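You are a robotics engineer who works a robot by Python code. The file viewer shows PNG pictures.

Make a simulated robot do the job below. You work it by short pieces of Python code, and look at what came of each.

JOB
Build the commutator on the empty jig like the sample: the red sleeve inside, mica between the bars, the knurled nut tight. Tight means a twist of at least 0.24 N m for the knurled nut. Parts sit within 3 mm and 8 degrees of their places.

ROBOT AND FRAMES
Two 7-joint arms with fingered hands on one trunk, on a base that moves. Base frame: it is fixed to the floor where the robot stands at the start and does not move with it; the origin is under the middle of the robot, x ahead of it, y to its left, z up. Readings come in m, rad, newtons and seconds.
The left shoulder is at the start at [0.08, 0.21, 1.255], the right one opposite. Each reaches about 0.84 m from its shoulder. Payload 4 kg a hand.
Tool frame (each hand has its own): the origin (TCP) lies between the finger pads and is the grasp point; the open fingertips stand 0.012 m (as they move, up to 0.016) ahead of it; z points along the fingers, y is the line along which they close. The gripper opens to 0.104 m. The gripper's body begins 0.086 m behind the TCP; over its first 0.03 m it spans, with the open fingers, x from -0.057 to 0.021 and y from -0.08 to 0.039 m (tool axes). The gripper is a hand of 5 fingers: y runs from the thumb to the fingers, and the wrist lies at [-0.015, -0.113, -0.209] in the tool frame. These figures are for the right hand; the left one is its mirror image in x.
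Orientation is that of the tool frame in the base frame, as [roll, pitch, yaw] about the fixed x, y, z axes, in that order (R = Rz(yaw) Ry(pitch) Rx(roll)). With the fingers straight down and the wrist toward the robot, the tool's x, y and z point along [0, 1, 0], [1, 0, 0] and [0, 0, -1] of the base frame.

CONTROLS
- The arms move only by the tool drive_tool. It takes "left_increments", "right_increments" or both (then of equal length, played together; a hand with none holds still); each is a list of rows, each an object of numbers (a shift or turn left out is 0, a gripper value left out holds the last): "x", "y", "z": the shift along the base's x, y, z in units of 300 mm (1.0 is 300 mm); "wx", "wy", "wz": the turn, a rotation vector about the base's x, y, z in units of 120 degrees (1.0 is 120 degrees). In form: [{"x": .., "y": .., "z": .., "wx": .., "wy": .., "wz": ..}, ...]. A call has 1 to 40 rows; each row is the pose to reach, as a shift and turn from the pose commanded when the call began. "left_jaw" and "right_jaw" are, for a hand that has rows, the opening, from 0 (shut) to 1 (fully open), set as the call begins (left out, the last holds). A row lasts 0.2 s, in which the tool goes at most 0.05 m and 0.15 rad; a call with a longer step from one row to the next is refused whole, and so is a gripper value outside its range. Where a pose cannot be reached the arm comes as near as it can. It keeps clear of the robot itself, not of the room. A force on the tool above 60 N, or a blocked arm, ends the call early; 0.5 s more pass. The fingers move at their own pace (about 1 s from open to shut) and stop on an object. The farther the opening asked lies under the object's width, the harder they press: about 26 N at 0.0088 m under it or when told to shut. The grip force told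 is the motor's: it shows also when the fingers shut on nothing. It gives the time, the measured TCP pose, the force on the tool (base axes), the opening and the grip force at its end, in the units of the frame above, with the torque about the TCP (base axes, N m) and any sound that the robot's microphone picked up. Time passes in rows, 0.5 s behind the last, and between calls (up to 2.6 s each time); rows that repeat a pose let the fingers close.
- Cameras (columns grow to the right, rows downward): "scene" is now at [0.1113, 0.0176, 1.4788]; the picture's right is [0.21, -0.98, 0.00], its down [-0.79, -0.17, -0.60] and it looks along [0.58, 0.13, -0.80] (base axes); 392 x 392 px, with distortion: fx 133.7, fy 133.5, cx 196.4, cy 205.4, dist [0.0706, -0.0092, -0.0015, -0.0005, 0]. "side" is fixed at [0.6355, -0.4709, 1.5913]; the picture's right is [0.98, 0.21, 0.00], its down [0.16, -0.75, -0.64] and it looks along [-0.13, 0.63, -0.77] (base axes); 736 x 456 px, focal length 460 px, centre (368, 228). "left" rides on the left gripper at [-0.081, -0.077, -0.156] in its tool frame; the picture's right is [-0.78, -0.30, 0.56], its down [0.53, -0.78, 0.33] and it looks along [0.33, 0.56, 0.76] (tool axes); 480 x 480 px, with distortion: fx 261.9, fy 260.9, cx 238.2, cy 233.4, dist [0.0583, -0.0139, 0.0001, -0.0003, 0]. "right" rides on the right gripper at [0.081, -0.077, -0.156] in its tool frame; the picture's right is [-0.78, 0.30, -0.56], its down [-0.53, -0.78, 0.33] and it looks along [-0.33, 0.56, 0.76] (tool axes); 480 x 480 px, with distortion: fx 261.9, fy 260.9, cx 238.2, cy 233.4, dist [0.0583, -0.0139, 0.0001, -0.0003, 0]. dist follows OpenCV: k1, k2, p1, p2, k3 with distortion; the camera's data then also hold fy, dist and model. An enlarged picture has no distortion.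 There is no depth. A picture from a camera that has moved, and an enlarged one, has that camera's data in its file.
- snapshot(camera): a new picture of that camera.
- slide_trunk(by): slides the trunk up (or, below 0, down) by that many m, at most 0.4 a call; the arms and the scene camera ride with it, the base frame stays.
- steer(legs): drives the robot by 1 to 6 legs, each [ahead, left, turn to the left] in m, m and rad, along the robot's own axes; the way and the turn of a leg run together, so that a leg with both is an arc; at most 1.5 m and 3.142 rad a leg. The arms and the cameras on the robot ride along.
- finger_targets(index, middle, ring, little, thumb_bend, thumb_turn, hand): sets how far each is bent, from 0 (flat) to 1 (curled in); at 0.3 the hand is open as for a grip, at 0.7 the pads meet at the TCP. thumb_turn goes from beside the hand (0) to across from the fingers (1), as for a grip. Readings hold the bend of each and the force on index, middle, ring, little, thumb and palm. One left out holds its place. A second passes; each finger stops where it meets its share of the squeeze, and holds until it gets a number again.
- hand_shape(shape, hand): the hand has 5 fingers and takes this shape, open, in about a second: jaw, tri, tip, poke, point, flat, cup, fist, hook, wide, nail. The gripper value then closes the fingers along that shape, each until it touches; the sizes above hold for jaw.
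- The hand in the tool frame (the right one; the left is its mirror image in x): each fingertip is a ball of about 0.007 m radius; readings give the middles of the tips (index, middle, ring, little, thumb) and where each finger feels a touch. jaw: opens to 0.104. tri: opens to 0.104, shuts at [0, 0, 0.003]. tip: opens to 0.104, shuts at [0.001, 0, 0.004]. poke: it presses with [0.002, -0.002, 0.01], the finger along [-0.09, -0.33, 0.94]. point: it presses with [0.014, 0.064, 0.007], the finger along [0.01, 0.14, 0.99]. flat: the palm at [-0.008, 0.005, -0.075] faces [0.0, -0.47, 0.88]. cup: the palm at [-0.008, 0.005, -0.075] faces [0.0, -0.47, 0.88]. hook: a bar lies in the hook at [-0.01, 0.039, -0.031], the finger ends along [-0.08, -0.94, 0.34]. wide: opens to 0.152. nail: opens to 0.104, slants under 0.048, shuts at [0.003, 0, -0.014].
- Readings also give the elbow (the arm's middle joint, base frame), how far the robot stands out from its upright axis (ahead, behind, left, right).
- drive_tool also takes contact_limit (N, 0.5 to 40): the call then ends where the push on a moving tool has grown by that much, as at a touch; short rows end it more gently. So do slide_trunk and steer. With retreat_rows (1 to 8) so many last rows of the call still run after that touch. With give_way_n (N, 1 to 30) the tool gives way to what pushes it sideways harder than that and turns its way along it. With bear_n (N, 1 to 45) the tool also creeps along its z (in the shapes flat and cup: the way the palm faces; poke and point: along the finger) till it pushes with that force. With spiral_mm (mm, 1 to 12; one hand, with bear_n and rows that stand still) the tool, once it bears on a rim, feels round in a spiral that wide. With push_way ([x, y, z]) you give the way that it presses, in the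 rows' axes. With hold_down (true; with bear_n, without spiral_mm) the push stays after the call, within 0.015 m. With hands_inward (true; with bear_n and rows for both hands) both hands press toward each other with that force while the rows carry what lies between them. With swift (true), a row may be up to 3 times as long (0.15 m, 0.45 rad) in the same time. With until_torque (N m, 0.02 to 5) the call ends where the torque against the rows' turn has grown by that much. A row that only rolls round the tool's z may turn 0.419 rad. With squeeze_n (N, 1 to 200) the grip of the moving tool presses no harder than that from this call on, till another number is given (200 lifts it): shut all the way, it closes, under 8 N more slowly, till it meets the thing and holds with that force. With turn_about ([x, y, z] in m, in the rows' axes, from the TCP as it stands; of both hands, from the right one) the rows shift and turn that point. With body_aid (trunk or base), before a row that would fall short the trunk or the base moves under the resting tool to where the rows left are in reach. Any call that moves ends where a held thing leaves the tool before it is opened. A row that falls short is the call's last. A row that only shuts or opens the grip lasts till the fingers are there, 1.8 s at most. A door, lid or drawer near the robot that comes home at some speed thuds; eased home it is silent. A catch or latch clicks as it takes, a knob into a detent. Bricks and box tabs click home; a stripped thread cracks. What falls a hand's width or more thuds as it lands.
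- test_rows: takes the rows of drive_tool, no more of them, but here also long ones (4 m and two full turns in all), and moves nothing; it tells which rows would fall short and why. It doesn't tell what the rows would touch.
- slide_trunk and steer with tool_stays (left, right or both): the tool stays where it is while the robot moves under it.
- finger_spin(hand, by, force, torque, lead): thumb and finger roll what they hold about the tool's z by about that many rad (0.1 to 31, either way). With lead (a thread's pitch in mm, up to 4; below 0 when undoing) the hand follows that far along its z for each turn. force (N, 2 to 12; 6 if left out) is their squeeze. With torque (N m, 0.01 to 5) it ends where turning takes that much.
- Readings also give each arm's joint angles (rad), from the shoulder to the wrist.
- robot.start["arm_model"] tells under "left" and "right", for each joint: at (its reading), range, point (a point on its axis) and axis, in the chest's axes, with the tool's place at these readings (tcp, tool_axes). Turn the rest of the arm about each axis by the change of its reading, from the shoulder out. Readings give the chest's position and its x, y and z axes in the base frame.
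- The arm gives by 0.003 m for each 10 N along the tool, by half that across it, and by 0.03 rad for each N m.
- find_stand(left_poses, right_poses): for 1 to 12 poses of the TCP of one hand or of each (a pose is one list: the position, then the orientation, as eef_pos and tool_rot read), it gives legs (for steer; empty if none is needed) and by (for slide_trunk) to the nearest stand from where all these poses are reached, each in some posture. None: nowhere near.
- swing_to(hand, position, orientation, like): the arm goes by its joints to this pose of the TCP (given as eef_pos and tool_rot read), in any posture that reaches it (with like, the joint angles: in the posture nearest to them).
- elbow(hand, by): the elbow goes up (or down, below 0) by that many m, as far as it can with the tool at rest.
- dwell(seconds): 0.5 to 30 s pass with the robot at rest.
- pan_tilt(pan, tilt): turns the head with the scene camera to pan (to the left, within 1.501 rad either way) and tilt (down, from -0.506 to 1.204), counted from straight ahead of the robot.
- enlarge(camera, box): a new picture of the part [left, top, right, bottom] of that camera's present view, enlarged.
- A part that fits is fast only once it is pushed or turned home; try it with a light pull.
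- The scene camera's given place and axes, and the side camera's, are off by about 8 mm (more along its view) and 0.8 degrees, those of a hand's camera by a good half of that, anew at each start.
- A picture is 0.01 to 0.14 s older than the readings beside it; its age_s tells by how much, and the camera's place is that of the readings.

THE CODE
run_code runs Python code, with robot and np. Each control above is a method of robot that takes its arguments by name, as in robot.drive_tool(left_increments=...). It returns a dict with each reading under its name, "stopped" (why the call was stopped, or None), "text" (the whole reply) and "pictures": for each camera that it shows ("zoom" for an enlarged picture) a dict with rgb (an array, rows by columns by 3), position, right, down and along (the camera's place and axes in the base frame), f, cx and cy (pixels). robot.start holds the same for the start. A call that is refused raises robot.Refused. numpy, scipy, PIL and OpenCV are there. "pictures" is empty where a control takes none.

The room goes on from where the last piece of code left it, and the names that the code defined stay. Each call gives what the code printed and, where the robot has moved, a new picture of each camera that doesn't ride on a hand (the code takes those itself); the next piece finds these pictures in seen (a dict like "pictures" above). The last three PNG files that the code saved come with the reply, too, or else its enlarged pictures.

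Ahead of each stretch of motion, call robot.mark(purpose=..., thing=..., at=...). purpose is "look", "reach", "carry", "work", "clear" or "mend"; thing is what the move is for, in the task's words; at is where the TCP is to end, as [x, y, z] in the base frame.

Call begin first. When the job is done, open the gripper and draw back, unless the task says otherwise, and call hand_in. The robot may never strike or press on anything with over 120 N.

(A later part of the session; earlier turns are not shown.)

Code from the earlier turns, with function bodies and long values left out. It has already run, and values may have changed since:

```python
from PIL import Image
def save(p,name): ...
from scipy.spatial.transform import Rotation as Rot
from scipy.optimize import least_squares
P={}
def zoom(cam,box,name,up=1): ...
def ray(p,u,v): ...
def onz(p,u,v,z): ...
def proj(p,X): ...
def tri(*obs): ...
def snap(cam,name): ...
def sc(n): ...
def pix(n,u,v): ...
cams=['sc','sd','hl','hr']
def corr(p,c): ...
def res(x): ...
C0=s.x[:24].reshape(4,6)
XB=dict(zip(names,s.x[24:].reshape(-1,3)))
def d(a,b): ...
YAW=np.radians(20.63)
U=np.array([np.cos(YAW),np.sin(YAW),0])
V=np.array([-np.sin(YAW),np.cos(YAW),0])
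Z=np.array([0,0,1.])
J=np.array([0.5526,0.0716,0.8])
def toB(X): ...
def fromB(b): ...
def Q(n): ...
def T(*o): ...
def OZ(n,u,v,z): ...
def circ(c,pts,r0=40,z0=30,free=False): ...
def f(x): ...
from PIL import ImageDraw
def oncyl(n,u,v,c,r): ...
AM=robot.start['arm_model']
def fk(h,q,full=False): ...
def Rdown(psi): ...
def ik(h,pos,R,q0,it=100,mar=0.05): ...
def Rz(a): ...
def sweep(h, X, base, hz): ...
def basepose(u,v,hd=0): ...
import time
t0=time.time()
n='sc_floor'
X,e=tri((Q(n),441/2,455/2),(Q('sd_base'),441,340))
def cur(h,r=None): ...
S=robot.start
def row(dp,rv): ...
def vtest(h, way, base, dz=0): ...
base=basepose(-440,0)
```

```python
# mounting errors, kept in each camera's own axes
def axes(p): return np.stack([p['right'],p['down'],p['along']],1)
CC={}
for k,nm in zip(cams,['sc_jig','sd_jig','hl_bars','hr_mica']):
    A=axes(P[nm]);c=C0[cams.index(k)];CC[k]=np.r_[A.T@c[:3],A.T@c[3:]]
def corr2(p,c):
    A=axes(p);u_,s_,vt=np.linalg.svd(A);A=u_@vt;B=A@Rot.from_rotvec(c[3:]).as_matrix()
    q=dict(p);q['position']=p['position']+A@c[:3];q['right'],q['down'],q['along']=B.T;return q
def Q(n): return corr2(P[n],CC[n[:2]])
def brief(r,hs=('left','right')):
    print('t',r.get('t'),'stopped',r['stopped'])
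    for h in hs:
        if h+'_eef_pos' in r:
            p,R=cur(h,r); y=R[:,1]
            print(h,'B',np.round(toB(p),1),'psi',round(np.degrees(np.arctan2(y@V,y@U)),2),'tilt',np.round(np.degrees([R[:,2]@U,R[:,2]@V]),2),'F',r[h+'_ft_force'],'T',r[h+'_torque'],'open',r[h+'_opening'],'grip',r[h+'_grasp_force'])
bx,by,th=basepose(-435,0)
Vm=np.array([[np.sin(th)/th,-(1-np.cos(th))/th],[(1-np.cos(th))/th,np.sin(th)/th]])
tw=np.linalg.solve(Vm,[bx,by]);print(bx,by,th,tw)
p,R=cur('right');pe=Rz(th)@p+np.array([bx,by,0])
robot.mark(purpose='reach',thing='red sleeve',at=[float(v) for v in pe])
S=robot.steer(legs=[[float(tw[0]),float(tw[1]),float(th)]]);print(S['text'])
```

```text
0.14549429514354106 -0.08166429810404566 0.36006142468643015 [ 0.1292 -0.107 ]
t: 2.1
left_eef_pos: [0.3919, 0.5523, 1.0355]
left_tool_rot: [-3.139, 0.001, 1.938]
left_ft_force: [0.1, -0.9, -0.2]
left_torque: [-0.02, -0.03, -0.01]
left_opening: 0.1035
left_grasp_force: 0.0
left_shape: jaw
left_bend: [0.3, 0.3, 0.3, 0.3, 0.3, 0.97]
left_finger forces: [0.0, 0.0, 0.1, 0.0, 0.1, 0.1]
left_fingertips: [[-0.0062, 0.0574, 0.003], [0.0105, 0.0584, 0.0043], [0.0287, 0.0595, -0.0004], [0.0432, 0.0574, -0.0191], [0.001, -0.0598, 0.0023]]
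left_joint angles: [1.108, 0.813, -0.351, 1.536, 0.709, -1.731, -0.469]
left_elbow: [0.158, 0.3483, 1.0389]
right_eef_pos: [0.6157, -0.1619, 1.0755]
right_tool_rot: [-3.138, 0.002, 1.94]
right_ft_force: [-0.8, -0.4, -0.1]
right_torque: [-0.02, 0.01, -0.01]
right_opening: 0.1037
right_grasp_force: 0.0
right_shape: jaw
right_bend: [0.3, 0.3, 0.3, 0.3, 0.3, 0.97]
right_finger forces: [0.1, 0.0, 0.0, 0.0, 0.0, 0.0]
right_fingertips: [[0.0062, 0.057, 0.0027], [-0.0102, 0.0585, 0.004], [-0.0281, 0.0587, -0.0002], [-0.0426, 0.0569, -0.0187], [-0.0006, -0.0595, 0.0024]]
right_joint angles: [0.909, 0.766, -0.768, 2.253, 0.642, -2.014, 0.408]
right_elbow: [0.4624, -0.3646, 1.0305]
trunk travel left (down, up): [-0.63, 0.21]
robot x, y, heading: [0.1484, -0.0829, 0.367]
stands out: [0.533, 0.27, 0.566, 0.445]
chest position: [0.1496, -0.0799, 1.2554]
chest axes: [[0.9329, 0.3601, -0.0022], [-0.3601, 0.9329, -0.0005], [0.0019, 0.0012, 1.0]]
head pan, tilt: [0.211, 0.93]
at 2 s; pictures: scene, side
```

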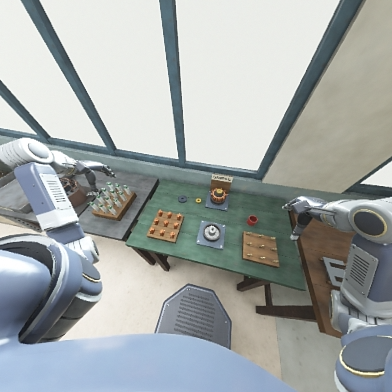

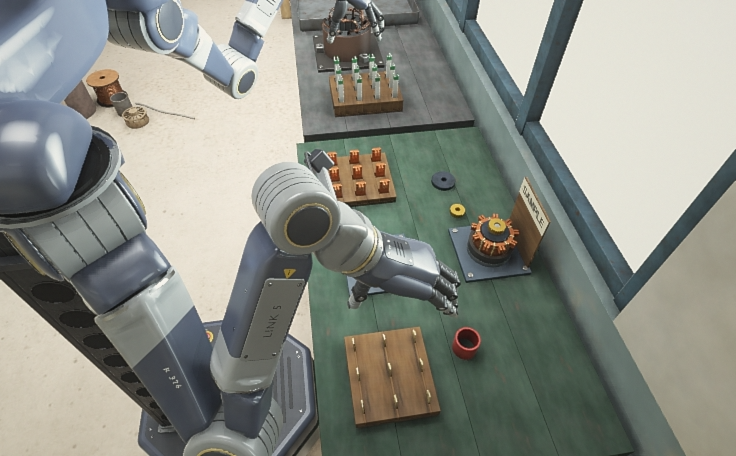

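```python
def circle(c,r,z,n=90,a0=0,a1=360):
    a=np.radians(np.linspace(a0,a1,n)); return np.stack([c[0]+r*np.cos(a),c[1]+r*np.sin(a),np.full(n,float(z))],1)
def rect(u0,u1,v0,v1,z): return np.array([[u0,v0,z],[u1,v0,z],[u1,v1,z],[u0,v1,z],[u0,v0,z]],float)
def scene_lines():
    L=[circle((0,0),46.5,38),circle((0,0),40.2,38),circle((0,0),6,87),circle((0,0),18.2,59.5),rect(-69.3,69.3,-69.3,69.3,8),
       rect(-90,50.8,-316.2,-161.9,20),rect(-90.9,71.3,172,326.4,18),circle((126.3,-206.1),22.2,38),circle((197.3,219.5),28.8,9),circle((202.5,116.2),16.4,14.3)]
    for su in(-1,1):
        for sv in(-1,1): L.append(circle((58.7*su,58.8*sv),1.5,12,12))
    return L
def overlay(n,L,name=None,up=2,col=(255,0,255),q=None):
    q=q or Q(n);im=Image.fromarray(P[n]['rgb'].astype(np.uint8));im=im.resize((im.width*up,im.height*up),Image.BICUBIC);d=ImageDraw.Draw(im)
    for l in L:
        c=col
        if isinstance(l,tuple): l,c=l
        X=fromB(l)
        if ((X-q['position'])@q['along']<0.02).any(): continue
        uv=proj(q,X)*up; d.line([tuple(x) for x in uv],fill=c,width=1)
    im.save((name or n)+'.png')
def distproj(p,X):
    X=np.asarray(X,float)-p['position'];zz=X@p['along'];x=X@p['right']/zz;y=X@p['down']/zz
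    k=p.get('dist',np.zeros(5));r2=x*x+y*y;g=1+k[0]*r2+k[1]*r2*r2
    return np.stack([p['cx']+p['f']*x*g,p['cy']+p.get('fy',p['f'])*y*g],-1)
KEY={'scene':'sc','side':'sd','left':'hl','right':'hr'}
def look(cam,b,half,name,up=2):
    # enlarge round the bench point b, half width 'half' mm
    p=corr2(robot.snapshot(camera=cam)['pictures'][cam],CC[KEY[cam]]);X=fromB(np.array(b,float))
    c=distproj(p,X);w=p['f']*half/1000/((X-p['position'])@p['along']);H,W=p['rgb'].shape[:2]
    box=[max(0,c[0]-w),max(0,c[1]-w),min(W,c[0]+w),min(H,c[1]+w)]
    return zoom(cam,box,name,up if cam!='side' else 1)
snap('right','hr_f');snap('left','hl_f')
look('scene',[0,0,30],100,'sc_j2');overlay('sc_j2',scene_lines())
```

```text
at 2 s; pictures: hr_f.png, hl_f.png, sc_j2.png
```

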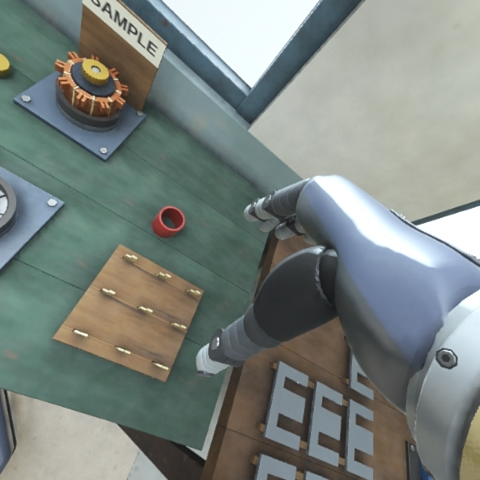

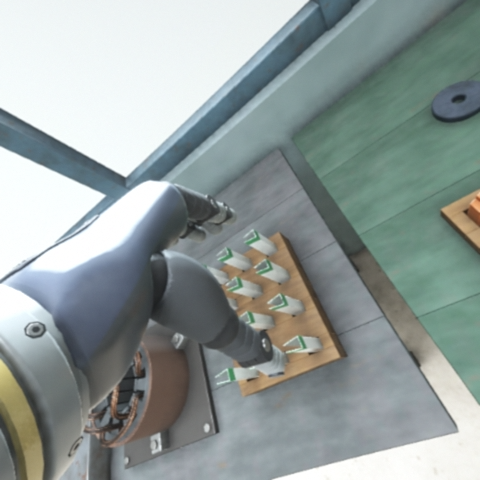

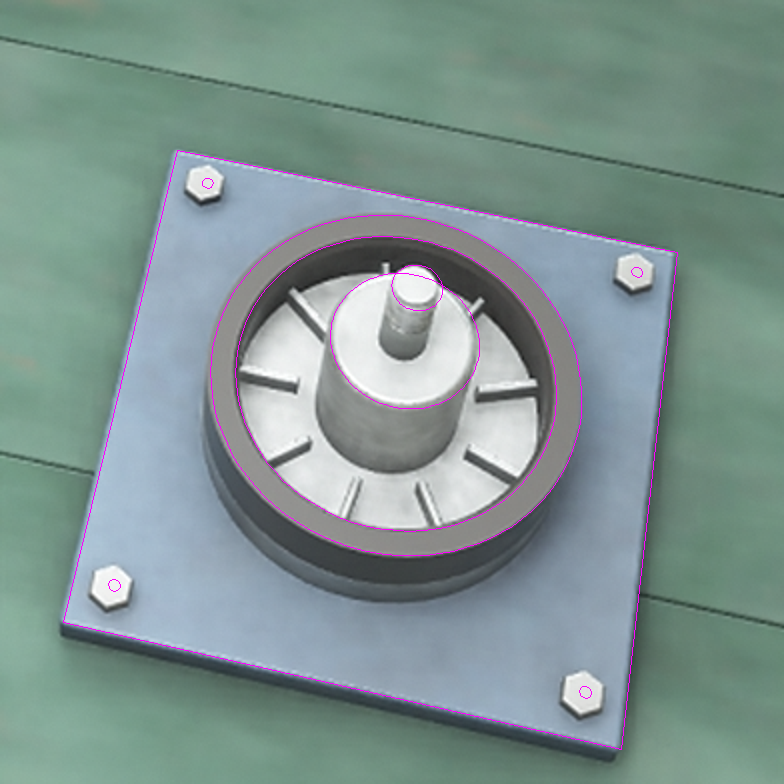

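```python
LOG=[]
def psi_of(R): y=R[:,1]; return np.degrees(np.arctan2(y@V,y@U))
PSI={'left':0.,'right':0.}
def nowpose(h):
    p,R=cur(h);a=psi_of(R);a+=360*np.round((PSI[h]-a)/360);return toB(p),a,R
def plan(h,way,v=35.,w=7.5,ease=True,blend=0.0,level=True):
    # way: list of (bench point mm, heading deg); v mm a row, w deg a row at most
    b0,a0,R0=nowpose(h)
    K=np.array([np.r_[b0,a0]]+[np.r_[np.array(b,float),a] for b,a in way])
    seg=[max(np.linalg.norm(K[i+1,:3]-K[i,:3])/v,abs(K[i+1,3]-K[i,3])/w,1e-3) for i in range(len(K)-1)]
    s=np.r_[0,np.cumsum(seg)];L=s[-1]
    ra=min(1.5,L) if ease else 0
    N=max(1,int(np.ceil(L+ra)));t=np.arange(1,N+1)/N*(L+ra)
    if ease: x=np.where(t<ra,t*t/(2*ra),np.where(t>L,L-(L+ra-t)**2/(2*ra),t-ra/2))
    else: x=t
    def at(x): return np.stack([np.interp(x,s,K[:,j]) for j in range(4)],1)
    if blend>0:
        wd=np.minimum(blend,np.minimum(x,L-x));pts=np.mean([at(x+wd*k) for k in np.linspace(-1,1,9)],0)
    else: pts=at(x)
    E=Rot.from_matrix(Rdown(YAW+np.radians(a0))@R0.T).as_rotvec() if level else np.zeros(3)
    rows=[]
    for i,q in enumerate(pts):
        f=min(1,(i+1)/min(N,4))
        dR=Rz(np.radians(q[3]-a0))@Rot.from_rotvec(E*f).as_matrix()
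        rv=Rot.from_matrix(dR).as_rotvec()
        if abs(q[3]-a0)>170:   # keep the sense of a long turn
            if np.sign(rv[2])!=np.sign(q[3]-a0): nn=np.linalg.norm(rv);rv=rv*(nn-2*np.pi)/nn
        rows.append(row(fromB(q[:3])-fromB(b0),rv))
    return rows
def drive(h,rows,jaw=None,quiet=False,**kw):
    global S
    a=dict(kw);a[h+'_increments']=rows
    if jaw is not None:a[h+'_jaw']=float(jaw)
    S=robot.drive_tool(**a);LOG.append({k:v for k,v in S.items() if k!='pictures'})
    if not quiet: brief(S,(h,))
    extra=[l for l in S['text'].split('\n') if not any(l.startswith(x) for x in ('t:','left_','right_','trunk','robot x','stands','chest','head'))]
    if extra and not quiet: print('  >>',extra)
    return S
def go(h,way,jaw=None,v=35.,w=7.5,blend=0.8,hold=0,level=True,ease=True,**kw):
    rows=plan(h,way,v,w,ease,blend,level);rows+=[rows[-1]]*hold
    r=drive(h,rows,jaw,**kw)
    if not r['stopped']: PSI[h]=way[-1][1]
    return r
def mark(purpose,thing,b): robot.mark(purpose=purpose,thing=thing,at=[float(x) for x in fromB(np.array(b,float))])
look('right',[60,-210,20],110,'hr_s0');overlay('hr_s0',scene_lines())
mark('reach','red sleeve',[126.3,-203.6,33])
S=robot.hand_shape(shape='tri',hand='right');print(S['right_fingertips'])
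go('right',[([126.3,-203.6,85],0)],jaw=0.66)
print(S['right_fingertips'])
snap('right','hr_f');look('right',[126,-206,45],65,'hr_s1');overlay('hr_s1',scene_lines())
```

```text
[[0.0082, 0.0584, 0.0035], [-0.0081, 0.0588, 0.0042], [-0.0239, -0.0072, -0.0529], [-0.0367, -0.0094, -0.056], [-0.0006, -0.0595, 0.0024]]
t 5.8 stopped None
right B [ 130.2 -203.9   85.3] psi 0.07 tilt [0.09 0.11] F [0.6, 0.1, -0.8] T [-0.03, -0.02, 0.0] open 0.0677 grip 0.0
  >> ["right joints allow a turn about the tool's z of: [2.618, -2.443]"]
[[0.0091, 0.0407, 0.0035], [-0.0078, 0.0415, 0.0039], [-0.0248, -0.0073, -0.0548], [-0.0356, -0.007, -0.0623], [0.0, -0.0428, 0.0027]]
at 6 s; pictures: scene, side, hr_s0.png, hr_f.png, hr_s1.png
```

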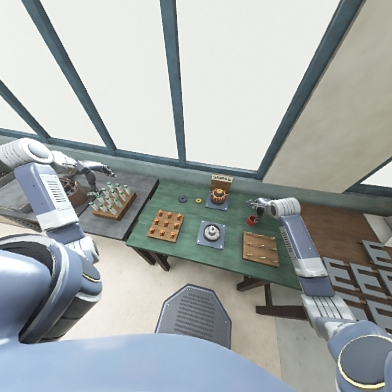

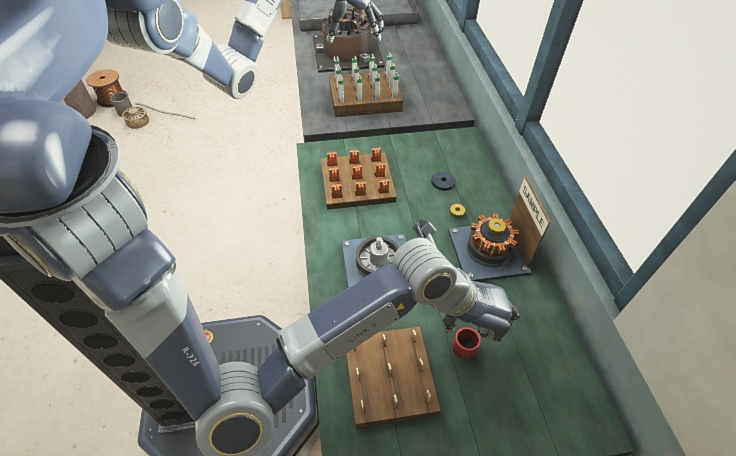

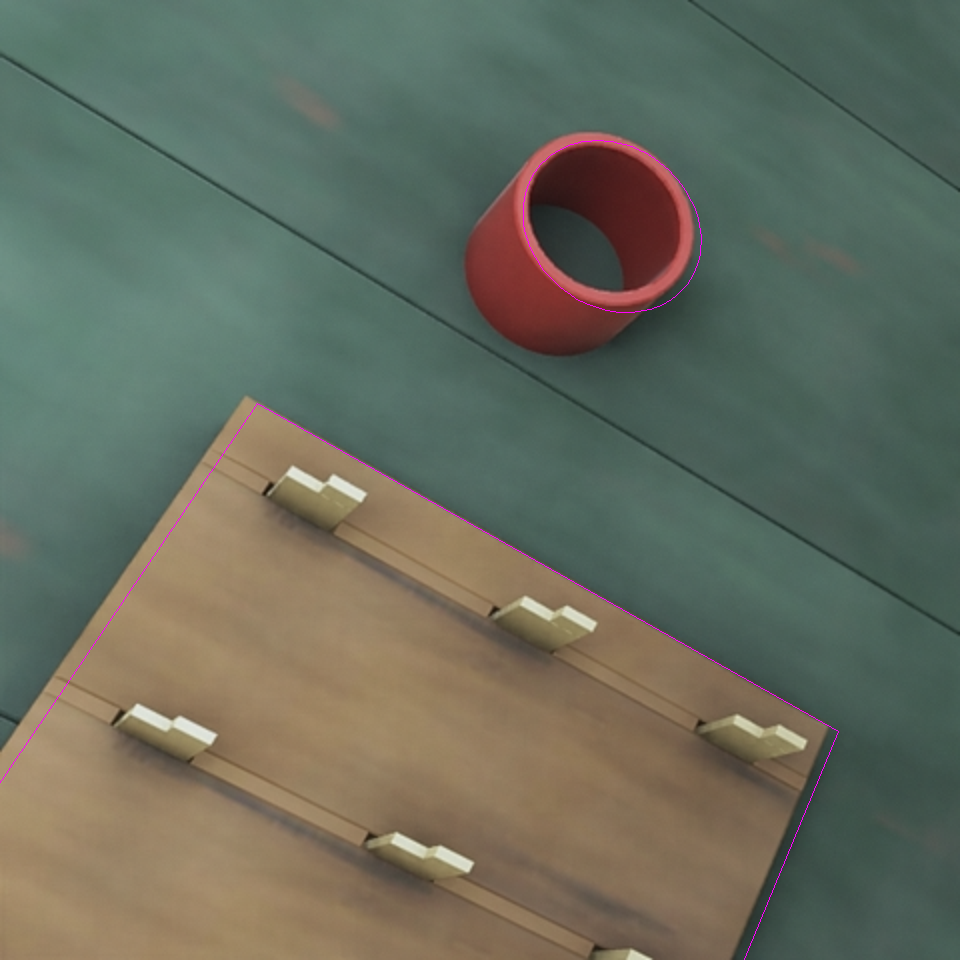

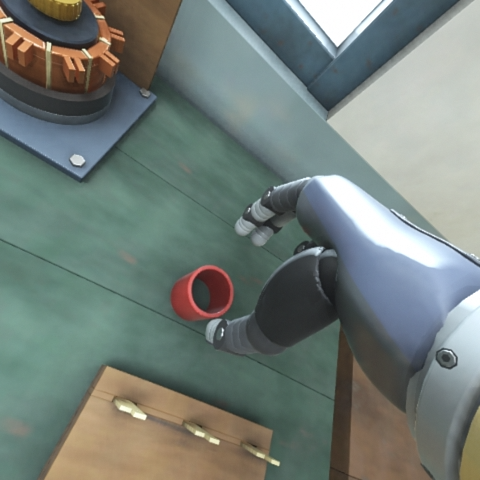

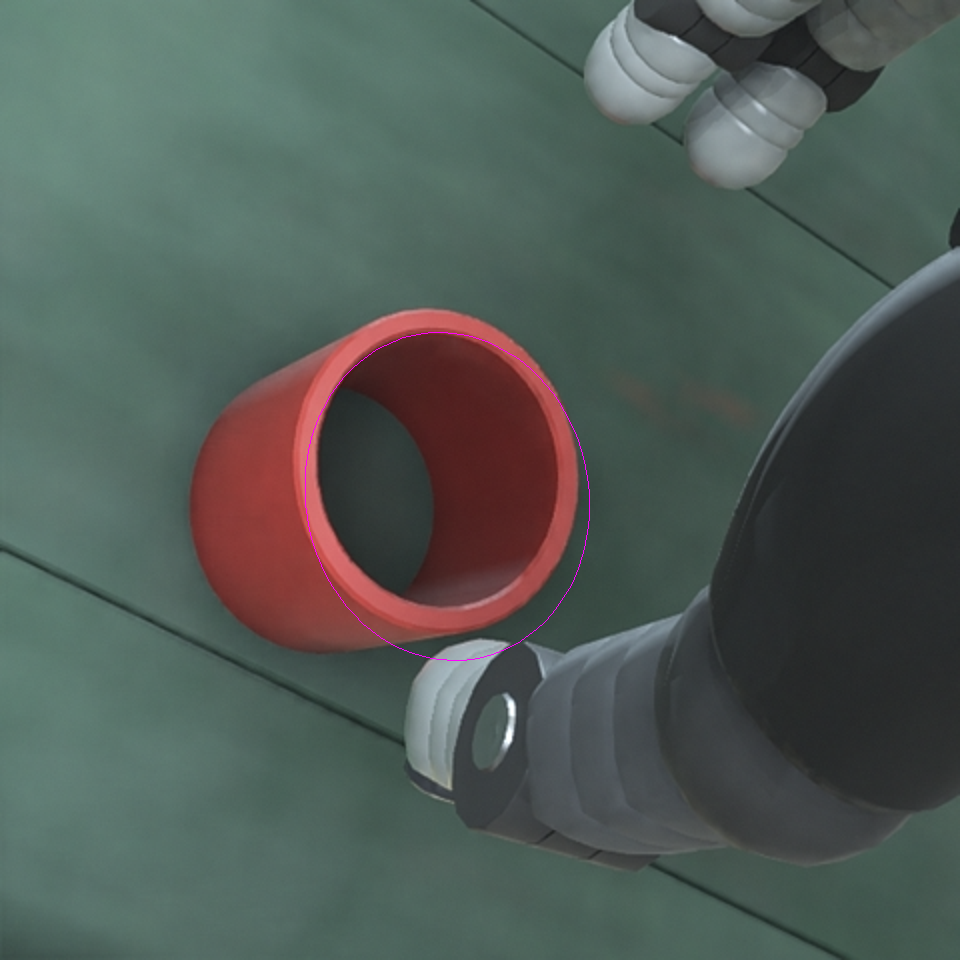

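```python
from scipy.ndimage import map_coordinates, gaussian_filter
from scipy.spatial import ConvexHull
def hullplanes(pts):
    e=ConvexHull(np.array(pts,float)).equations; return np.unique(np.round(e,5),axis=0)
def prism(poly,z0,z1): return [[x,y,z] for x,y in poly for z in (z0,z1)]
def prism_segs(poly,z0,z1,top=True,bot=True,vert=True):
    s=[]
    for i in range(len(poly)):
        a,b=poly[i],poly[(i+1)%len(poly)]
        if top:s.append(([*a,z1],[*b,z1]))
        if bot:s.append(([*a,z0],[*b,z0]))
        if vert:s.append(([*a,z0],[*a,z1]))
    return s
def ngon(r,n=40,c=(0,0),a0=0): return [(c[0]+r*np.cos(a),c[1]+r*np.sin(a)) for a in a0+np.arange(n)*2*np.pi/n]
def box(u0,u1,v0,v1): return [(u0,v0),(u1,v0),(u1,v1),(u0,v1)]
def rot2(poly,a): c,s=np.cos(a),np.sin(a); return [(c*x-s*y,s*x+c*y) for x,y in poly]
def ringparts(r0,r1,z0,z1,n=24):
    o=[]
    for k in range(n):
        a=2*np.pi*k/n;b=a+2*np.pi/n;r0_=r0/np.cos(np.pi/n)
        o.append(prism([(r0_*np.cos(a),r0_*np.sin(a)),(r1*np.cos(a),r1*np.sin(a)),(r1*np.cos(b),r1*np.sin(b)),(r0_*np.cos(b),r0_*np.sin(b))],z0,z1))
    return o
class Shape:
    def __init__(s,parts=(),segs=(),circs=(),cyls=(),step=1.0):
        s.planes=[hullplanes(p) for p in parts];s.cyls=list(cyls);s.step=step
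        X=[];Tn=[]
        for a,b in segs:
            a=np.array(a,float);b=np.array(b,float);L=np.linalg.norm(b-a);n=max(1,int((L-0.8)/step))
            for t in (np.arange(n)+0.5)/n: X.append(a+(b-a)*(0.4+t*(L-0.8))/L);Tn.append((b-a)/L)
        for r,z in circs:
            for a in np.arange(0,2*np.pi,step/r): X.append([r*np.cos(a),r*np.sin(a),z]);Tn.append([-np.sin(a),np.cos(a),0])
        s.X=np.array(X).reshape(-1,3);s.T=np.array(Tn).reshape(-1,3)
    def samples(s,eye):
        X=[s.X];Tn=[s.T]
        for r,z0,z1 in s.cyls:
            d=np.hypot(*eye[:2])
            if d<=r*1.05: continue
            a=np.arctan2(eye[1],eye[0]);b=np.arccos(r/d)
            for aa in (a+b,a-b):
                z=np.arange(z0+0.5,z1,s.step);X.append(np.stack([np.full(len(z),r*np.cos(aa)),np.full(len(z),r*np.sin(aa)),z],1));Tn.append(np.tile([0,0,1.],(len(z),1)))
        return np.concatenate(X),np.concatenate(Tn)
def pose(u=0,v=0,z=0,a=0,tu=0,tv=0):
    M=np.eye(4);M[:3,:3]=Rot.from_rotvec(np.radians([tu,tv,0])).as_matrix()@Rz(np.radians(a));M[:3,3]=[u,v,z];return M
def app(M,X): return np.asarray(X,float)@M[:3,:3].T+M[:3,3]
def inv(M): return np.linalg.inv(M)
def visible(X,eye,world):
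    vis=np.ones(len(X),bool)
    for sh,M in world:
        Mi=inv(M);x=app(Mi,X);e=app(Mi,eye);d=e-x;d/=np.linalg.norm(d,axis=1)[:,None]
        for pl in sh.planes:
            num=-(x@pl[:,:3].T+pl[:,3]+0.12);den=d@pl[:,:3].T
            with np.errstate(divide='ignore',invalid='ignore'): t=num/den
            t0=np.where(den<-1e-9,t,-1e9).max(1);t1=np.where(den>1e-9,t,1e9).min(1)
            par=((np.abs(den)<=1e-9)&(num<0)).any(1)
            vis&=~((t1>np.maximum(t0,0.2))&~par)
    return vis
def benchT():
    M=np.eye(4);M[:3,:3]=np.stack([U,V,Z],1);M[:3,3]=J*1000;return M
def camT(p):
    A=axes(p);u_,s_,vt=np.linalg.svd(A);M=np.eye(4);M[:3,:3]=u_@vt;M[:3,3]=np.array(p['position'])*1000;return M
def dT(x):
    M=np.eye(4);M[:3,:3]=Rot.from_rotvec(np.radians(x[3:6])).as_matrix();M[:3,3]=x[:3];return M
def camB(n): return inv(benchT())@camT(Q(n))
def pj(p,C,X):
    x=app(inv(C),X);return np.stack([p['cx']+p['f']*x[:,0]/x[:,2],p['cy']+p['f']*x[:,1]/x[:,2]],1),x
GR={}
def grads(n):
    key=(n,id(P[n]))
    if key not in GR:
        im=np.sqrt(P[n]['rgb'].astype(float)+10)*20;sg=1.0
        GR[key]=(gaussian_filter(im,(sg,sg,0),order=(0,1,0)),gaussian_filter(im,(sg,sg,0),order=(1,0,0)))
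        if len(GR)>40: GR.pop(next(iter(GR)))
    return GR[key]
MASK={}
def gather(n,C,sh,M,world,mask=None):
    p=P[n];eye=C[:3,3];X,Tn=sh.samples(app(inv(M),eye));Xw=app(M,X);Tw=Tn@M[:3,:3].T
    uv,xc=pj(p,C,Xw);H,W=p['rgb'].shape[:2]
    ok=(xc[:,2]>20)&(uv[:,0]>4)&(uv[:,0]<W-4)&(uv[:,1]>4)&(uv[:,1]<H-4)
    X,Xw,Tw,uv,xc=X[ok],Xw[ok],Tw[ok],uv[ok],xc[ok]
    if len(X)==0: return X,uv,uv,xc
    ok=visible(Xw,eye,world)
    if mask is not None: ok&=~mask(xc)
    X,Xw,Tw,uv,xc=X[ok],Xw[ok],Tw[ok],uv[ok],xc[ok]
    t=pj(p,C,Xw+0.1*Tw)[0]-uv;t/=np.linalg.norm(t,axis=1)[:,None]+1e-12
    return X,uv,np.stack([-t[:,1],t[:,0]],1),xc
def search(n,uv,nr,R,thr=1.5):
    gx,gy=grads(n);k=np.arange(-np.ceil(R),np.ceil(R)+0.01,0.5)
    pts=uv[:,None,:]+nr[:,None,:]*k[None,:,None];co=[pts[...,1]-0.5,pts[...,0]-0.5]
    g=np.zeros(pts.shape[:2]);tt=np.zeros(pts.shape[:2])
    for c in range(3):
        a=map_coordinates(gx[...,c],co,order=1,mode='nearest');b=map_coordinates(gy[...,c],co,order=1,mode='nearest')
        g+=(a*nr[:,0:1]+b*nr[:,1:2])**2;tt+=(-a*nr[:,1:2]+b*nr[:,0:1])**2
    g=np.sqrt(g/3);tt=np.sqrt(tt/3)
    pk=np.zeros_like(g,bool);pk[:,1:-1]=(g[:,1:-1]>g[:,:-2])&(g[:,1:-1]>=g[:,2:])
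    sc_=np.where(pk&(tt<0.5*g)&(g>thr),np.sqrt(g)*np.exp(-0.5*(k/(0.7*R))**2),0)
    i=sc_.argmax(1);ar=np.arange(len(uv));ok=sc_[ar,i]>0;i=np.clip(i,1,len(k)-2)
    y0,y1,y2=g[ar,i-1],g[ar,i],g[ar,i+1];off=k[i]+0.25*(y0-y2)/np.minimum(y0-2*y1+y2,-1e-9)*ok
    return uv+nr*off[:,None],ok,y1
def fitcam(ns,C,world,use,mask=None,Rs=(2.5,1.5,0.9,0.6,0.5),prior=(5,1.5),verbose=True):
    # pose of one camera (pictures ns) in the bench frame; search widths in mm
    C0_=C.copy();x=np.zeros(6);piv=dT([0,0,200,0,0,0])
    f=lambda x:C0_@piv@dT(x)@inv(piv)
    for Rm in Rs:
        D=[]
        for n in ns:
            for sh,M in use:
                X,uv,nr,xc=gather(n,f(x),sh,M,world,mask)
                if len(X)==0: continue
                mmpx=np.median(xc[:,2])/P[n]['f'];m,ok,g=search(n,uv,nr,max(1.5,Rm/mmpx))
                if ok.any(): D.append((n,app(M,X[ok]),m[ok],nr[ok],mmpx))
        def rs(x):
            Cx=f(x);return np.concatenate([((pj(P[n],Cx,X)[0]-m)*nr).sum(1)*mp/0.15 for n,X,m,nr,mp in D]+[x[:3]/prior[0],x[3:]/prior[1]])
        s=least_squares(rs,x,loss='soft_l1' if Rm>1 else 'cauchy');x=s.x
    e=rs(x)[:-6]*0.15
    if verbose: print(ns,'n',len(e),'med',np.median(np.abs(e)).round(3),'shift',x.round(2))
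    return f(x)
def show(n,C,items,world,mask=None,up=2,name=None):
    im=Image.fromarray(P[n]['rgb'].astype(np.uint8));up=1 if im.width>600 else up
    im=im.resize((im.width*up,im.height*up),Image.BICUBIC);d=ImageDraw.Draw(im)
    for it in items:
        sh,M=it[:2];col=it[2] if len(it)>2 else (255,0,255)
        X,uv,nr,xc=gather(n,C,sh,M,world,mask)
        for (a,b),(c,e) in zip(uv*up,nr): d.line([(a-1.2*e-0.5,b+1.2*c-0.5),(a+1.2*e-0.5,b-1.2*c-0.5)],fill=col)
    im.save((name or n)+'.png')
ribs=[rot2(box(22.7,38.4,-0.9,0.9),np.radians(10+40*k)) for k in range(9)]
JIG=Shape(parts=[prism(box(-69.3,69.3,-69.3,69.3),-2,8),prism(ngon(46.3),8,22),prism(ngon(18.1),22,59.5),prism(ngon(5.9,16),60,87)]+ringparts(38.6,46.5,22,36.5)+ringparts(40.2,46.5,36,38)+[prism(r,22,25.5) for r in ribs],
  segs=prism_segs(box(-69.3,69.3,-69.3,69.3),-2,8,vert=False),circs=[(46.5,38),(40.2,38),(46.5,20.3),(38.4,22)],cyls=[(46.5,21,38),(18.2,24,58),(6,61,86)],step=1.5)
MRACK=Shape(parts=[prism(box(-90,50.8,-316.2,-161.9),-2,20)],segs=prism_segs(box(-90,50.8,-316.2,-161.9),-2,20,bot=False),step=2)
BRACK=Shape(parts=[prism(box(-90.9,71.3,172,326.4),-2,18)],segs=prism_segs(box(-90.9,71.3,172,326.4),-2,18,bot=False),step=2)
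SLEEVE=Shape(parts=ringparts(18.7,22.2,0,40),circs=[(22.2,39.3),(22.2,0.5)],cyls=[(22.2,1,39)])
I4=np.eye(4)
look('right',[239,0,30],90,'hr_s1b');look('right',[30,-240,30],100,'hr_s1c')
for n in ['hr_s1b','hr_s1c']: overlay(n,scene_lines())
```

```text
at 6 s; pictures: hr_s1b.png, hr_s1c.png
```

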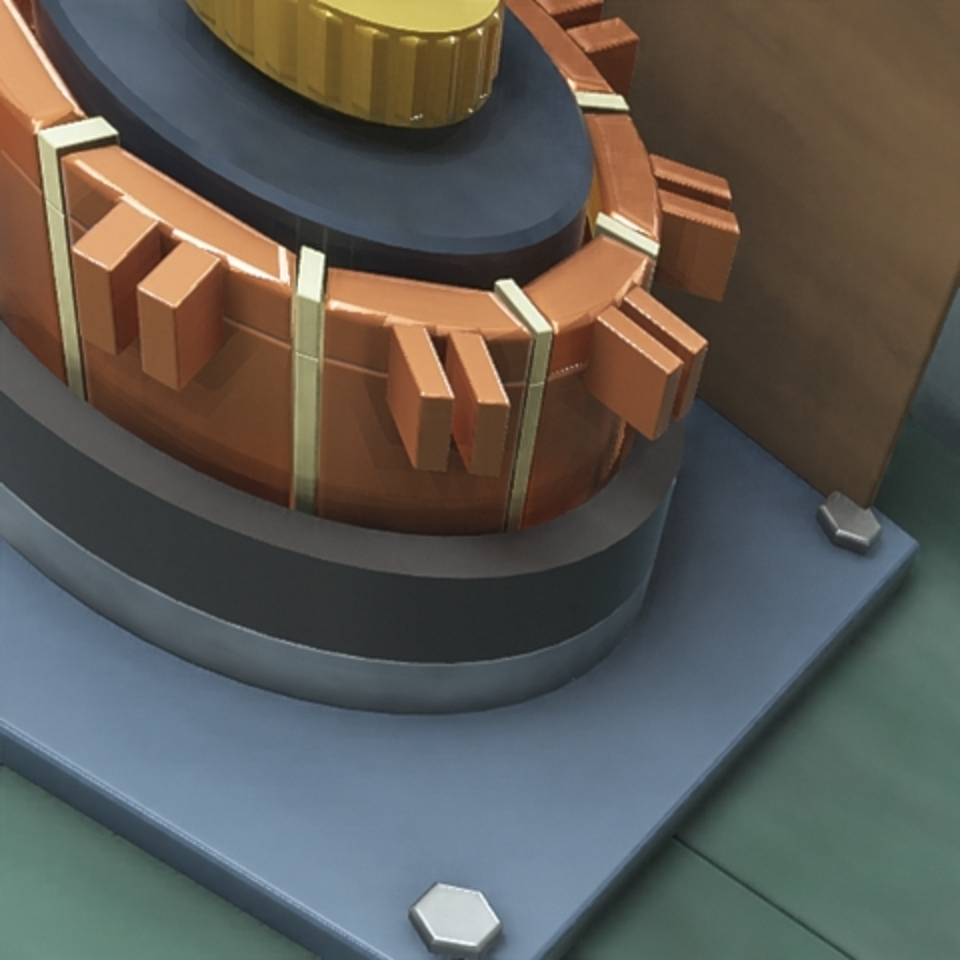

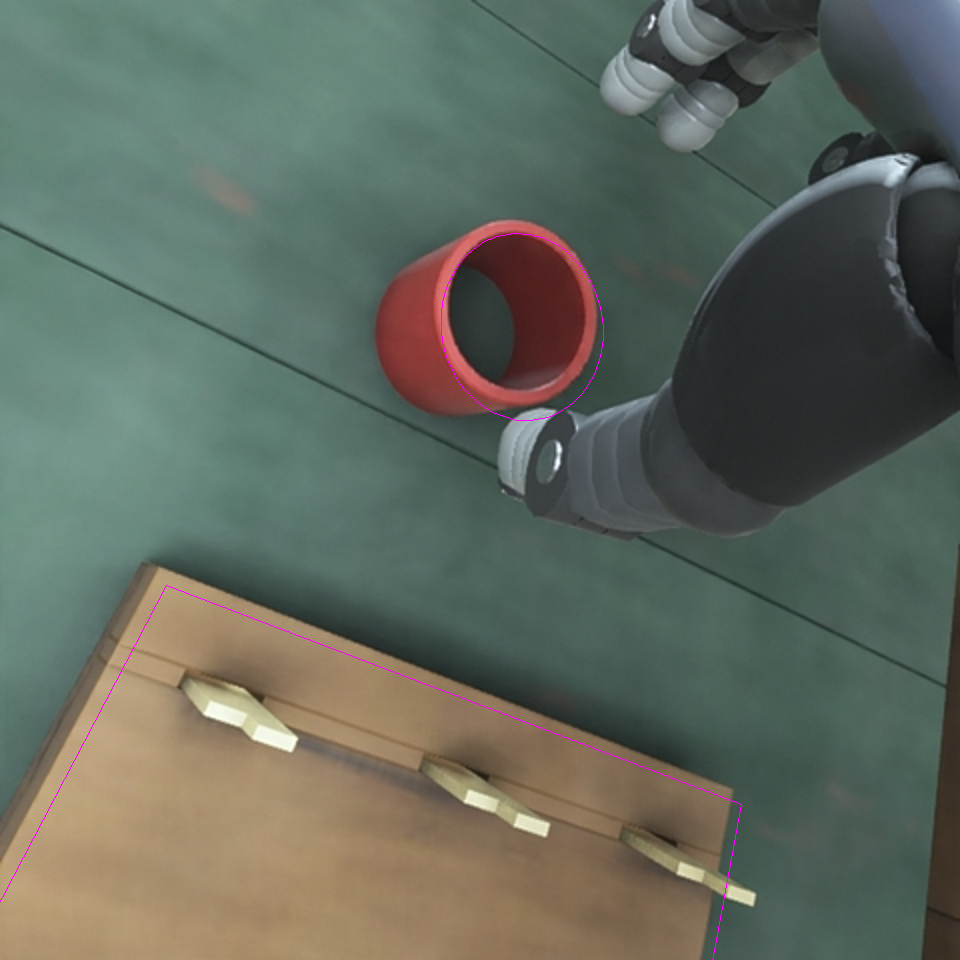

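```python
bp=[(22.8,-6.75),(35.7,-11.45),(37.5,0),(35.7,11.45),(22.8,6.75)]
lp=[(30.1,-9.4),(35.7,-11.45),(37.5,0),(35.7,11.45),(30.1,9.4)]
pr1=box(36.5,47.3,1.4,5.0);pr2=box(36.5,47.3,-5.0,-1.4)
bsegs=[([*bp[i],7],[*bp[i],40]) for i in (0,4)]+[([*bp[i],7],[*bp[i],47]) for i in (1,3)]+[([*bp[0],40],[*bp[4],40]),([*bp[0],40],[*lp[0],40]),([*bp[4],40],[*lp[4],40])]
lpt=[(30.4,-9.2),(35.5,-11.1),(37.2,0),(35.5,11.1),(30.4,9.2)]
bsegs+=prism_segs(lpt,40,47.6,bot=False,vert=False)+[([*lp[i],40],[*lp[i],47]) for i in (0,4)]
for pr in (pr1,pr2): bsegs+=[s for s in prism_segs(pr,37,48) if max(s[0][0],s[1][0])>40]
BAR=Shape(parts=[prism(bp,0,40),prism(lp,40,47.5),prism(pr1,37,48),prism(pr2,37,48)],segs=bsegs,step=0.7)
mo=[(22.7,0),(37.7,0),(37.7,44),(30.2,44),(30.2,36),(22.7,36)]
msegs=[]
for i,(x,z) in enumerate(mo):
    x2,z2=mo[(i+1)%6]
    for y in(-1.05,1.05): msegs.append(([x,y,z],[x2,y,z2]))
    msegs.append(([x,-1.05,z],[x,1.05,z]))
MICA=Shape(parts=[prism(box(22.7,37.7,-1.05,1.05),0,36),prism(box(30.2,37.7,-1.05,1.05),36,44)],segs=msegs,step=0.6)
MS=pose(238.8,0.1,0)
SAMP=[(JIG,MS)]+[(BAR,MS@pose(0,0,22,30+40*k)) for k in range(9)]+[(MICA,MS@pose(0,0,26,10+40*k)) for k in range(9)]
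SAMPCORE=Shape(parts=[prism(ngon(28.8),22,73),prism(ngon(16.4),73,90)],circs=[(16.4,90)])
SAMP.append((SAMPCORE,MS))
MSL=pose(126.3,-206.1,-2)
W0=[(JIG,I4),(MRACK,I4),(BRACK,I4),(SLEEVE,MSL)]+SAMP
use=[(JIG,I4),(MRACK,I4),(SLEEVE,MSL),(JIG,MS)]
def pnp(pts,C):
    def f(x):
        Cx=C@dT(x);return np.concatenate([(pj(P[n],Cx,np.array([b],float))[0][0]-pix(n,u,v))*sc(n) for n,u,v,b in pts]+[x[:3]/10,x[3:]/2])
    s=least_squares(f,np.zeros(6));print('pnp',s.x.round(2),np.abs(s.fun[:-6]).max().round(1));return C@dT(s.x)
B_={k:toB(XB[k]) for k in XB}
C3=pnp([('hr_s1b',455,913,B_['sb--']),('hr_s1b',849,516,B_['sb+-']),('hr_s1c',159,566,B_['m++']),('hr_s1c',733,789,B_['m+-']),('hr_s1c',516,313,B_['sleeve'])],camB('hr_s1'))
C3=fitcam(['hr_s1','hr_s1b','hr_s1c'],C3,W0,use,Rs=(1.2,0.8,0.6,0.5))
C2=pnp([('hr_s0',247,396,B_['m++']),('hr_s0',826,724,B_['m+-']),('hr_s0',604,219,B_['sleeve'])],camB('hr_s0'))
C2=fitcam(['hr_s0'],C2,W0,use,Rs=(1.2,0.8,0.6,0.5))
C1=fitcam(['hr_mica','hr_jig','hr_sample'],camB('hr_mica'),W0,use,Rs=(1.2,0.8,0.6,0.5))
def pr(M): return np.round(np.r_[M[:3,3],np.degrees(Rot.from_matrix(M[:3,:3]).as_rotvec())],2)
for C,n in [(C1,'hr_mica'),(C2,'hr_s0'),(C3,'hr_s1')]:
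    Cn=inv(benchT())@camT(P[n]); D=C@inv(Cn); print(n,'in cam axes',pr(inv(Cn)@C),'bench shift of cam',(C[:3,3]-Cn[:3,3]).round(2))
show('hr_s1b',C3,SAMP,W0)
```

```text
pnp [ 1.3   2.42 -1.17 -0.11  0.13 -0.22] 3.5
['hr_s1', 'hr_s1b', 'hr_s1c'] n 946 med 0.103 shift [-0.2   0.8   0.82  0.22 -0.54  0.3 ]
pnp [ 1.72  0.76 -1.9  -0.05  0.16 -0.16] 0.2
['hr_s0'] n 407 med 0.066 shift [ 1.29 -2.65  5.65 -0.63 -0.72 -0.2 ]
['hr_mica', 'hr_jig', 'hr_sample'] n 1854 med 0.165 shift [ 1.64 -1.24 -0.22 -0.27 -0.28 -0.08]
hr_mica in cam axes [-0.77 -1.64 -0.04 -0.71 -0.48  0.09] bench shift of cam [1.49 1.03 0.15]
hr_s0 in cam axes [ 2.1  -3.53  3.97 -1.13 -0.75 -0.19] bench shift of cam [ 5.58 -1.02 -0.69]
hr_s1 in cam axes [-0.4   4.51 -0.22 -0.34 -0.61  0.26] bench shift of cam [-3.74 -2.03 -1.55]
at 6 s; pictures: hr_s1b.png
```

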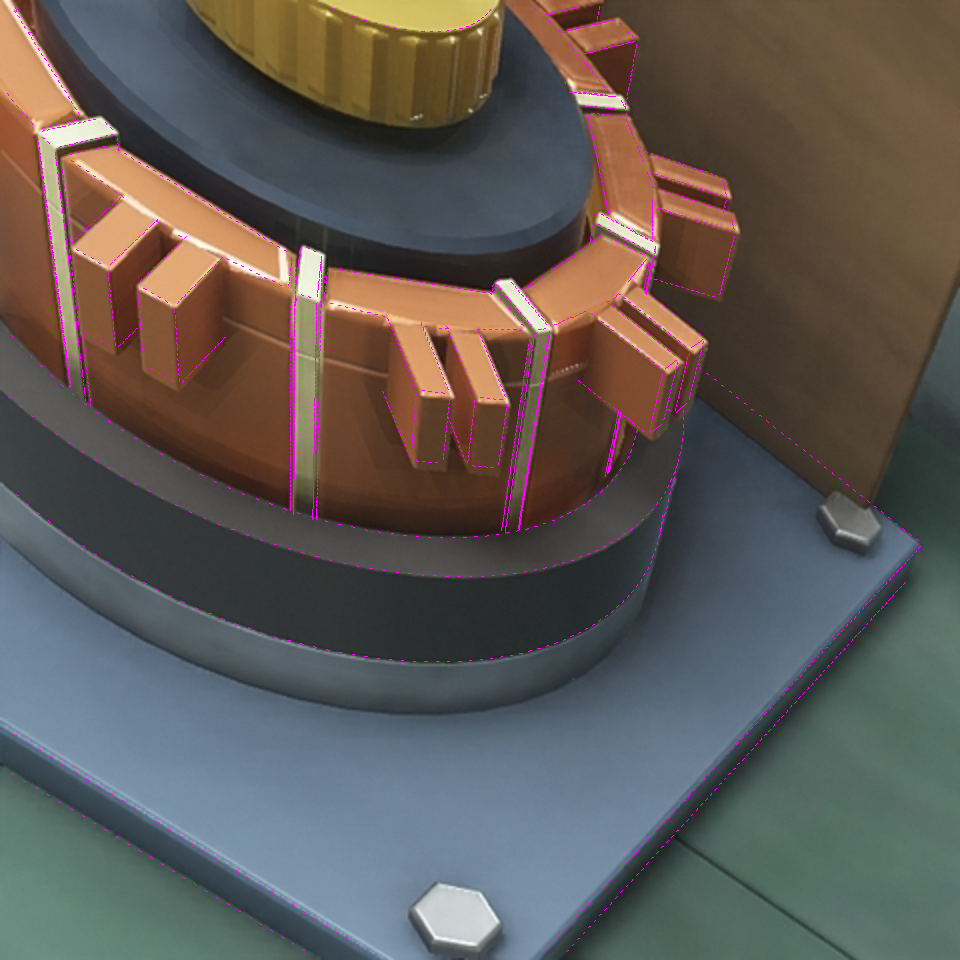

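```python
def toolT(h,r=None):
    p,R=cur(h,r);M=np.eye(4);M[:3,:3]=R;M[:3,3]=p*1000;return M
def fkT(h,r=None):
    r=r or S;p,R=fk(h,r[h+'_joint angles']);A=np.array(r['chest axes']).T
    M=np.eye(4);M[:3,:3]=A@R;M[:3,3]=(A@p+np.array(r['chest position']))*1000;return M
for r in [robot.start,S]:
    for h in ['left','right']:
        print(h,toB(toolT(h,r)[:3,3]/1000),toB(fkT(h,r)[:3,3]/1000),r['chest position'],r['robot x, y, heading'])
MNT={'right':inv(toolT('right'))@camT(P['hr_s1']),'left':inv(toolT('left',robot.start))@camT(P['hl_bars'])}
print(MNT['right'],inv(toolT('right',robot.start))@camT(P['hr_mica']))
for C,n in [(C1,'hr_mica'),(C2,'hr_s0'),(C3,'hr_s1')]:
    Tn=inv(benchT())@camT(P[n])@inv(MNT['right']);Tt=C@inv(MNT['right']);print(n,Tn[:3,3],Tt[:3,3]-Tn[:3,3])
tips=np.array(S['right_fingertips'])*1000
uv,xc=pj(P['hr_s1'],MNT['right'],tips);print(uv*2,7*2*P['hr_s1']['f']/xc[:,2])
print(S['text'])
```

```text
left [ 62.5604 436.6587 235.3   ] [ 60.4261 437.3537 236.7759] [0.0027, 0.001, 1.2547] [0.0019, -0.0019, 0.001]
right [-243.914  -244.8632  277.1   ] [-246.295  -244.411   276.6208] [0.0027, 0.001, 1.2547] [0.0019, -0.0019, 0.001]
left [ 18.8892 506.8461 235.1   ] [ 17.219  506.8839 237.8576] [0.1496, -0.0795, 1.2557] [0.1483, -0.0829, 0.367]
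right [ 130.2262 -203.855    85.3   ] [ 126.9037 -203.486    87.0337] [0.1496, -0.0795, 1.2557] [0.1483, -0.0829, 0.367]
[[  -0.7758   -0.5349   -0.3347   82.503 ]
 [   0.297    -0.7776    0.5542  -78.3787]
 [  -0.5567    0.3306    0.7621 -156.2603]
 [   0.        0.        0.        1.    ]] [[  -0.775    -0.5362   -0.3346   80.9366]
 [   0.298    -0.7768    0.5547  -79.4178]
 [  -0.5573    0.3302    0.7618 -154.9267]
 [   0.        0.        0.        1.    ]]
hr_mica [-245.3424 -246.0178  275.8289] [-0.8687  2.092  -1.212 ]
hr_s0 [ -22.01   -241.0014  275.7196] [ 1.5631 -0.973  -2.6808]
hr_s1 [ 130.2262 -203.855    85.3   ] [-5.3978 -0.8645 -2.9761]
[[ 633.3142  105.6534]
 [ 730.4329  169.5274]
 [1118.9561  490.7692]
 [1262.3604  528.8312]
 [ 472.6144  777.7311]] [53.7728 52.1983 74.8013 75.7617 67.7665]
t: 5.8
left_eef_pos: [0.3917, 0.5526, 1.0351]
left_tool_rot: [-3.139, 0.003, 1.938]
left_ft_force: [-0.5, -0.6, 0.7]
left_torque: [0.0, 0.01, -0.02]
left_opening: 0.1035
left_grasp_force: 0.0
left_shape: jaw
left_bend: [0.3, 0.3, 0.3, 0.3, 0.3, 0.97]
left_finger forces: [0.0, 0.0, 0.0, 0.0, 0.1, 0.0]
left_fingertips: [[-0.0062, 0.0574, 0.003], [0.0105, 0.0584, 0.0043], [0.0287, 0.0595, -0.0004], [0.0432, 0.0574, -0.0191], [0.001, -0.0598, 0.0023]]
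left_joint angles: [1.11, 0.812, -0.351, 1.536, 0.709, -1.73, -0.471]
left_elbow: [0.1597, 0.3483, 1.0332]
right_eef_pos: [0.7463, -0.0733, 0.8853]
right_tool_rot: [3.14, -0.002, 1.932]
right_ft_force: [0.6, 0.1, -0.8]
right_torque: [-0.03, -0.02, 0.0]
right_opening: 0.0677
right_grasp_force: 0.0
right_shape: tri
right_bend: [0.44, 0.43, 0.95, 0.96, 0.44, 0.99]
right_finger forces: [0.0, 0.0, 0.0, 0.1, 0.1, 0.1]
right_fingertips: [[0.0091, 0.0407, 0.0035], [-0.0078, 0.0415, 0.0039], [-0.0248, -0.0073, -0.0548], [-0.0356, -0.007, -0.0623], [0.0, -0.0428, 0.0027]]
right_joint angles: [0.761, 0.579, -1.044, 1.562, 0.288, -1.234, 0.368]
right_elbow: [0.4357, -0.3273, 0.9963]
right joints allow a turn about the tool's z of: [2.618, -2.443]
trunk travel left (down, up): [-0.63, 0.21]
robot x, y, heading: [0.1483, -0.0829, 0.367]
stands out: [0.632, 0.27, 0.566, 0.399]
chest position: [0.1496, -0.0795, 1.2557]
chest axes: [[0.9329, 0.3602, -0.0024], [-0.3602, 0.9329, -0.0007], [0.0019, 0.0015, 1.0]]
head pan, tilt: [0.211, 0.93]
at 6 s; pictures: none, as the robot has not moved
```

```python
for i in range(3):
    r=robot.snapshot(camera='right');p=r['pictures']['right']
    print([k for k in r.keys()],r['text'][:300],p['position'],p['along'])
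print(P['hr_s1']['position'],P['hr_s1b']['position'],P['hr_s1c']['position'],P['hr_f']['position'])
print(P['hr_mica']['position'],P['h_right']['position'])
print(robot.start['text'][:100], robot.start['pictures'].keys())
r=robot.test_rows(right_increments=[dict(x=0)]);print(r['text'],r.keys())
```

```text
['stopped', 'text', 'taken', 'pictures'] taken [ 0.6437 -0.0242  1.0416] [ 0.6374 -0.1154 -0.7619]
['stopped', 'text', 'taken', 'pictures'] taken [ 0.6437 -0.0242  1.0416] [ 0.6374 -0.1154 -0.7619]
['stopped', 'text', 'taken', 'pictures'] taken [ 0.6437 -0.0242  1.0416] [ 0.6374 -0.1154 -0.7619]
[ 0.6437 -0.0242  1.0416] [ 0.6437 -0.0242  1.0416] [ 0.6437 -0.0242  1.0416] [ 0.6437 -0.0242  1.0416]
[ 0.331  -0.1625  1.2319] [ 0.331  -0.1625  1.2319]
t: 0.0
left_eef_pos: [0.4573, 0.5023, 1.0353]
left_tool_rot: [-3.141, 0.001, 1.57]
left_ft_force: [- dict_keys(['scene', 'right', 'left', 'side'])
every row is in reach
right fingertips at the last pose, as now bent (base frame): [[0.779, -0.052, 0.882], [0.786, -0.067, 0.882], [0.746, -0.1, 0.941], [0.749, -0.111, 0.948], [0.704, -0.089, 0.883]] dict_keys(['stopped', 'text', 'every row is in reach', 'right fingertips at the last pose, as now bent (base frame)', 'pictures'])
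at 6 s; pictures: scene, side
```

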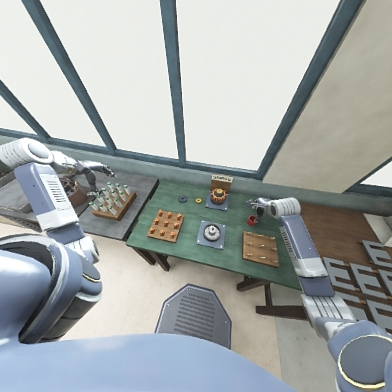

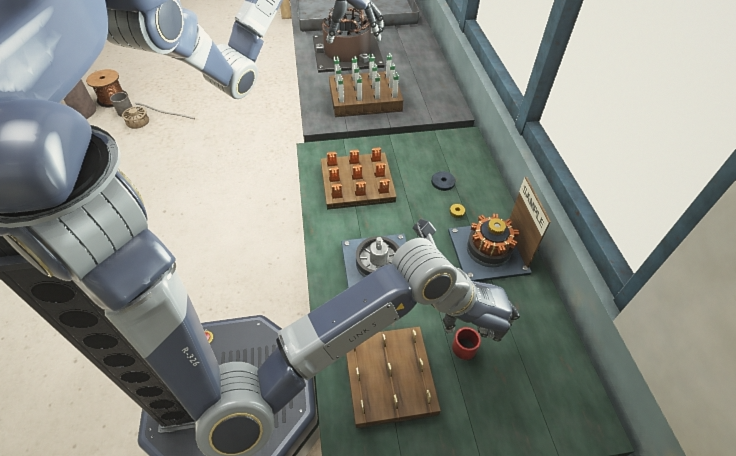

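```python
def pivot_fix(C,Ttool): return inv(Ttool)@C
Rt=np.eye(4);Rt[:3,:3]=np.array([[0,1,0],[1,0,0],[0,0,-1.]]).T
def toolB(b,a):
    M=np.eye(4);M[:3,:3]=Rdown(np.radians(a));M[:3,3]=b;return M
tips=np.array([[8.5,41.2,3.6],[-8,41.5,3.9],[0,-42.5,2.7]])
def f(x):
    Tt=toolB(x,0);uv=pj(P['hr_s1'],C3,app(Tt,tips))[0]*2
    M=inv(Tt)@C3
    return np.r_[((uv-np.array([[636,74],[736,138],[474,720]]))/np.array([[4],[4],[12]])).ravel(),(M[:3,3]-[81,-77,-156])/3]
s=least_squares(f,[126,-204,85.]);print(s.x,s.fun);Tt=toolB(s.x,0);print(inv(Tt)@C3)
look('scene',[110,-206,60],80,'sc_h');look('side',[126,-206,60],80,'sd_h')
look('scene',[0,0,30],100,'sc_j2');look('side',[-20,-240,30],100,'sd_m')
Csc=fitcam(['sc_h','sc_j2'],camB('sc_h'),W0,use,Rs=(1.5,1,0.7,0.6));Csd=fitcam(['sd_h','sd_m','sd_jig2','sd_sample','sd_bars'],camB('sd_h'),W0,use+[(BRACK,I4)],Rs=(1.5,1,0.7,0.6))
def balls(n,C,pts,r=7,name=None,col=(0,255,255)):
    im=Image.fromarray(P[n]['rgb'].astype(np.uint8));up=1 if im.width>600 else 2
    im=im.resize((im.width*up,im.height*up),Image.BICUBIC);d=ImageDraw.Draw(im);uv,xc=pj(P[n],C,pts)
    for (a,b),z in zip(uv*up,xc[:,2]):
        q=r*up*P[n]['f']/z;d.ellipse([a-q,b-q,a+q,b+q],outline=col)
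    im.save((name or n)+'.png')
balls('sc_h',Csc,app(Tt,tips));balls('sd_h',Csd,app(Tt,tips));balls('hr_s1',C3,app(Tt,tips))
```

```text
[ 128.5475 -202.8787   83.082 ] [ 0.6783 -0.2232 -0.667   0.0126  0.0533  1.0092 -0.6342 -1.2624 -0.3219]
[[  -0.7825   -0.5297   -0.3274   79.0974]
 [   0.2994   -0.7811    0.548   -80.7871]
 [  -0.546     0.3307    0.7697 -156.9657]
 [   0.        0.        0.        1.    ]]
['sc_h', 'sc_j2'] n 1320 med 0.133 shift [ 0.06 -2.07  1.74 -0.27  0.05  0.03]
['sd_h', 'sd_m', 'sd_jig2', 'sd_sample', 'sd_bars'] n 2889 med 0.175 shift [ 0.43  2.27  0.35  0.17 -0.04  0.03]
at 6 s; pictures: sc_h.png, sd_h.png, hr_s1.png
```

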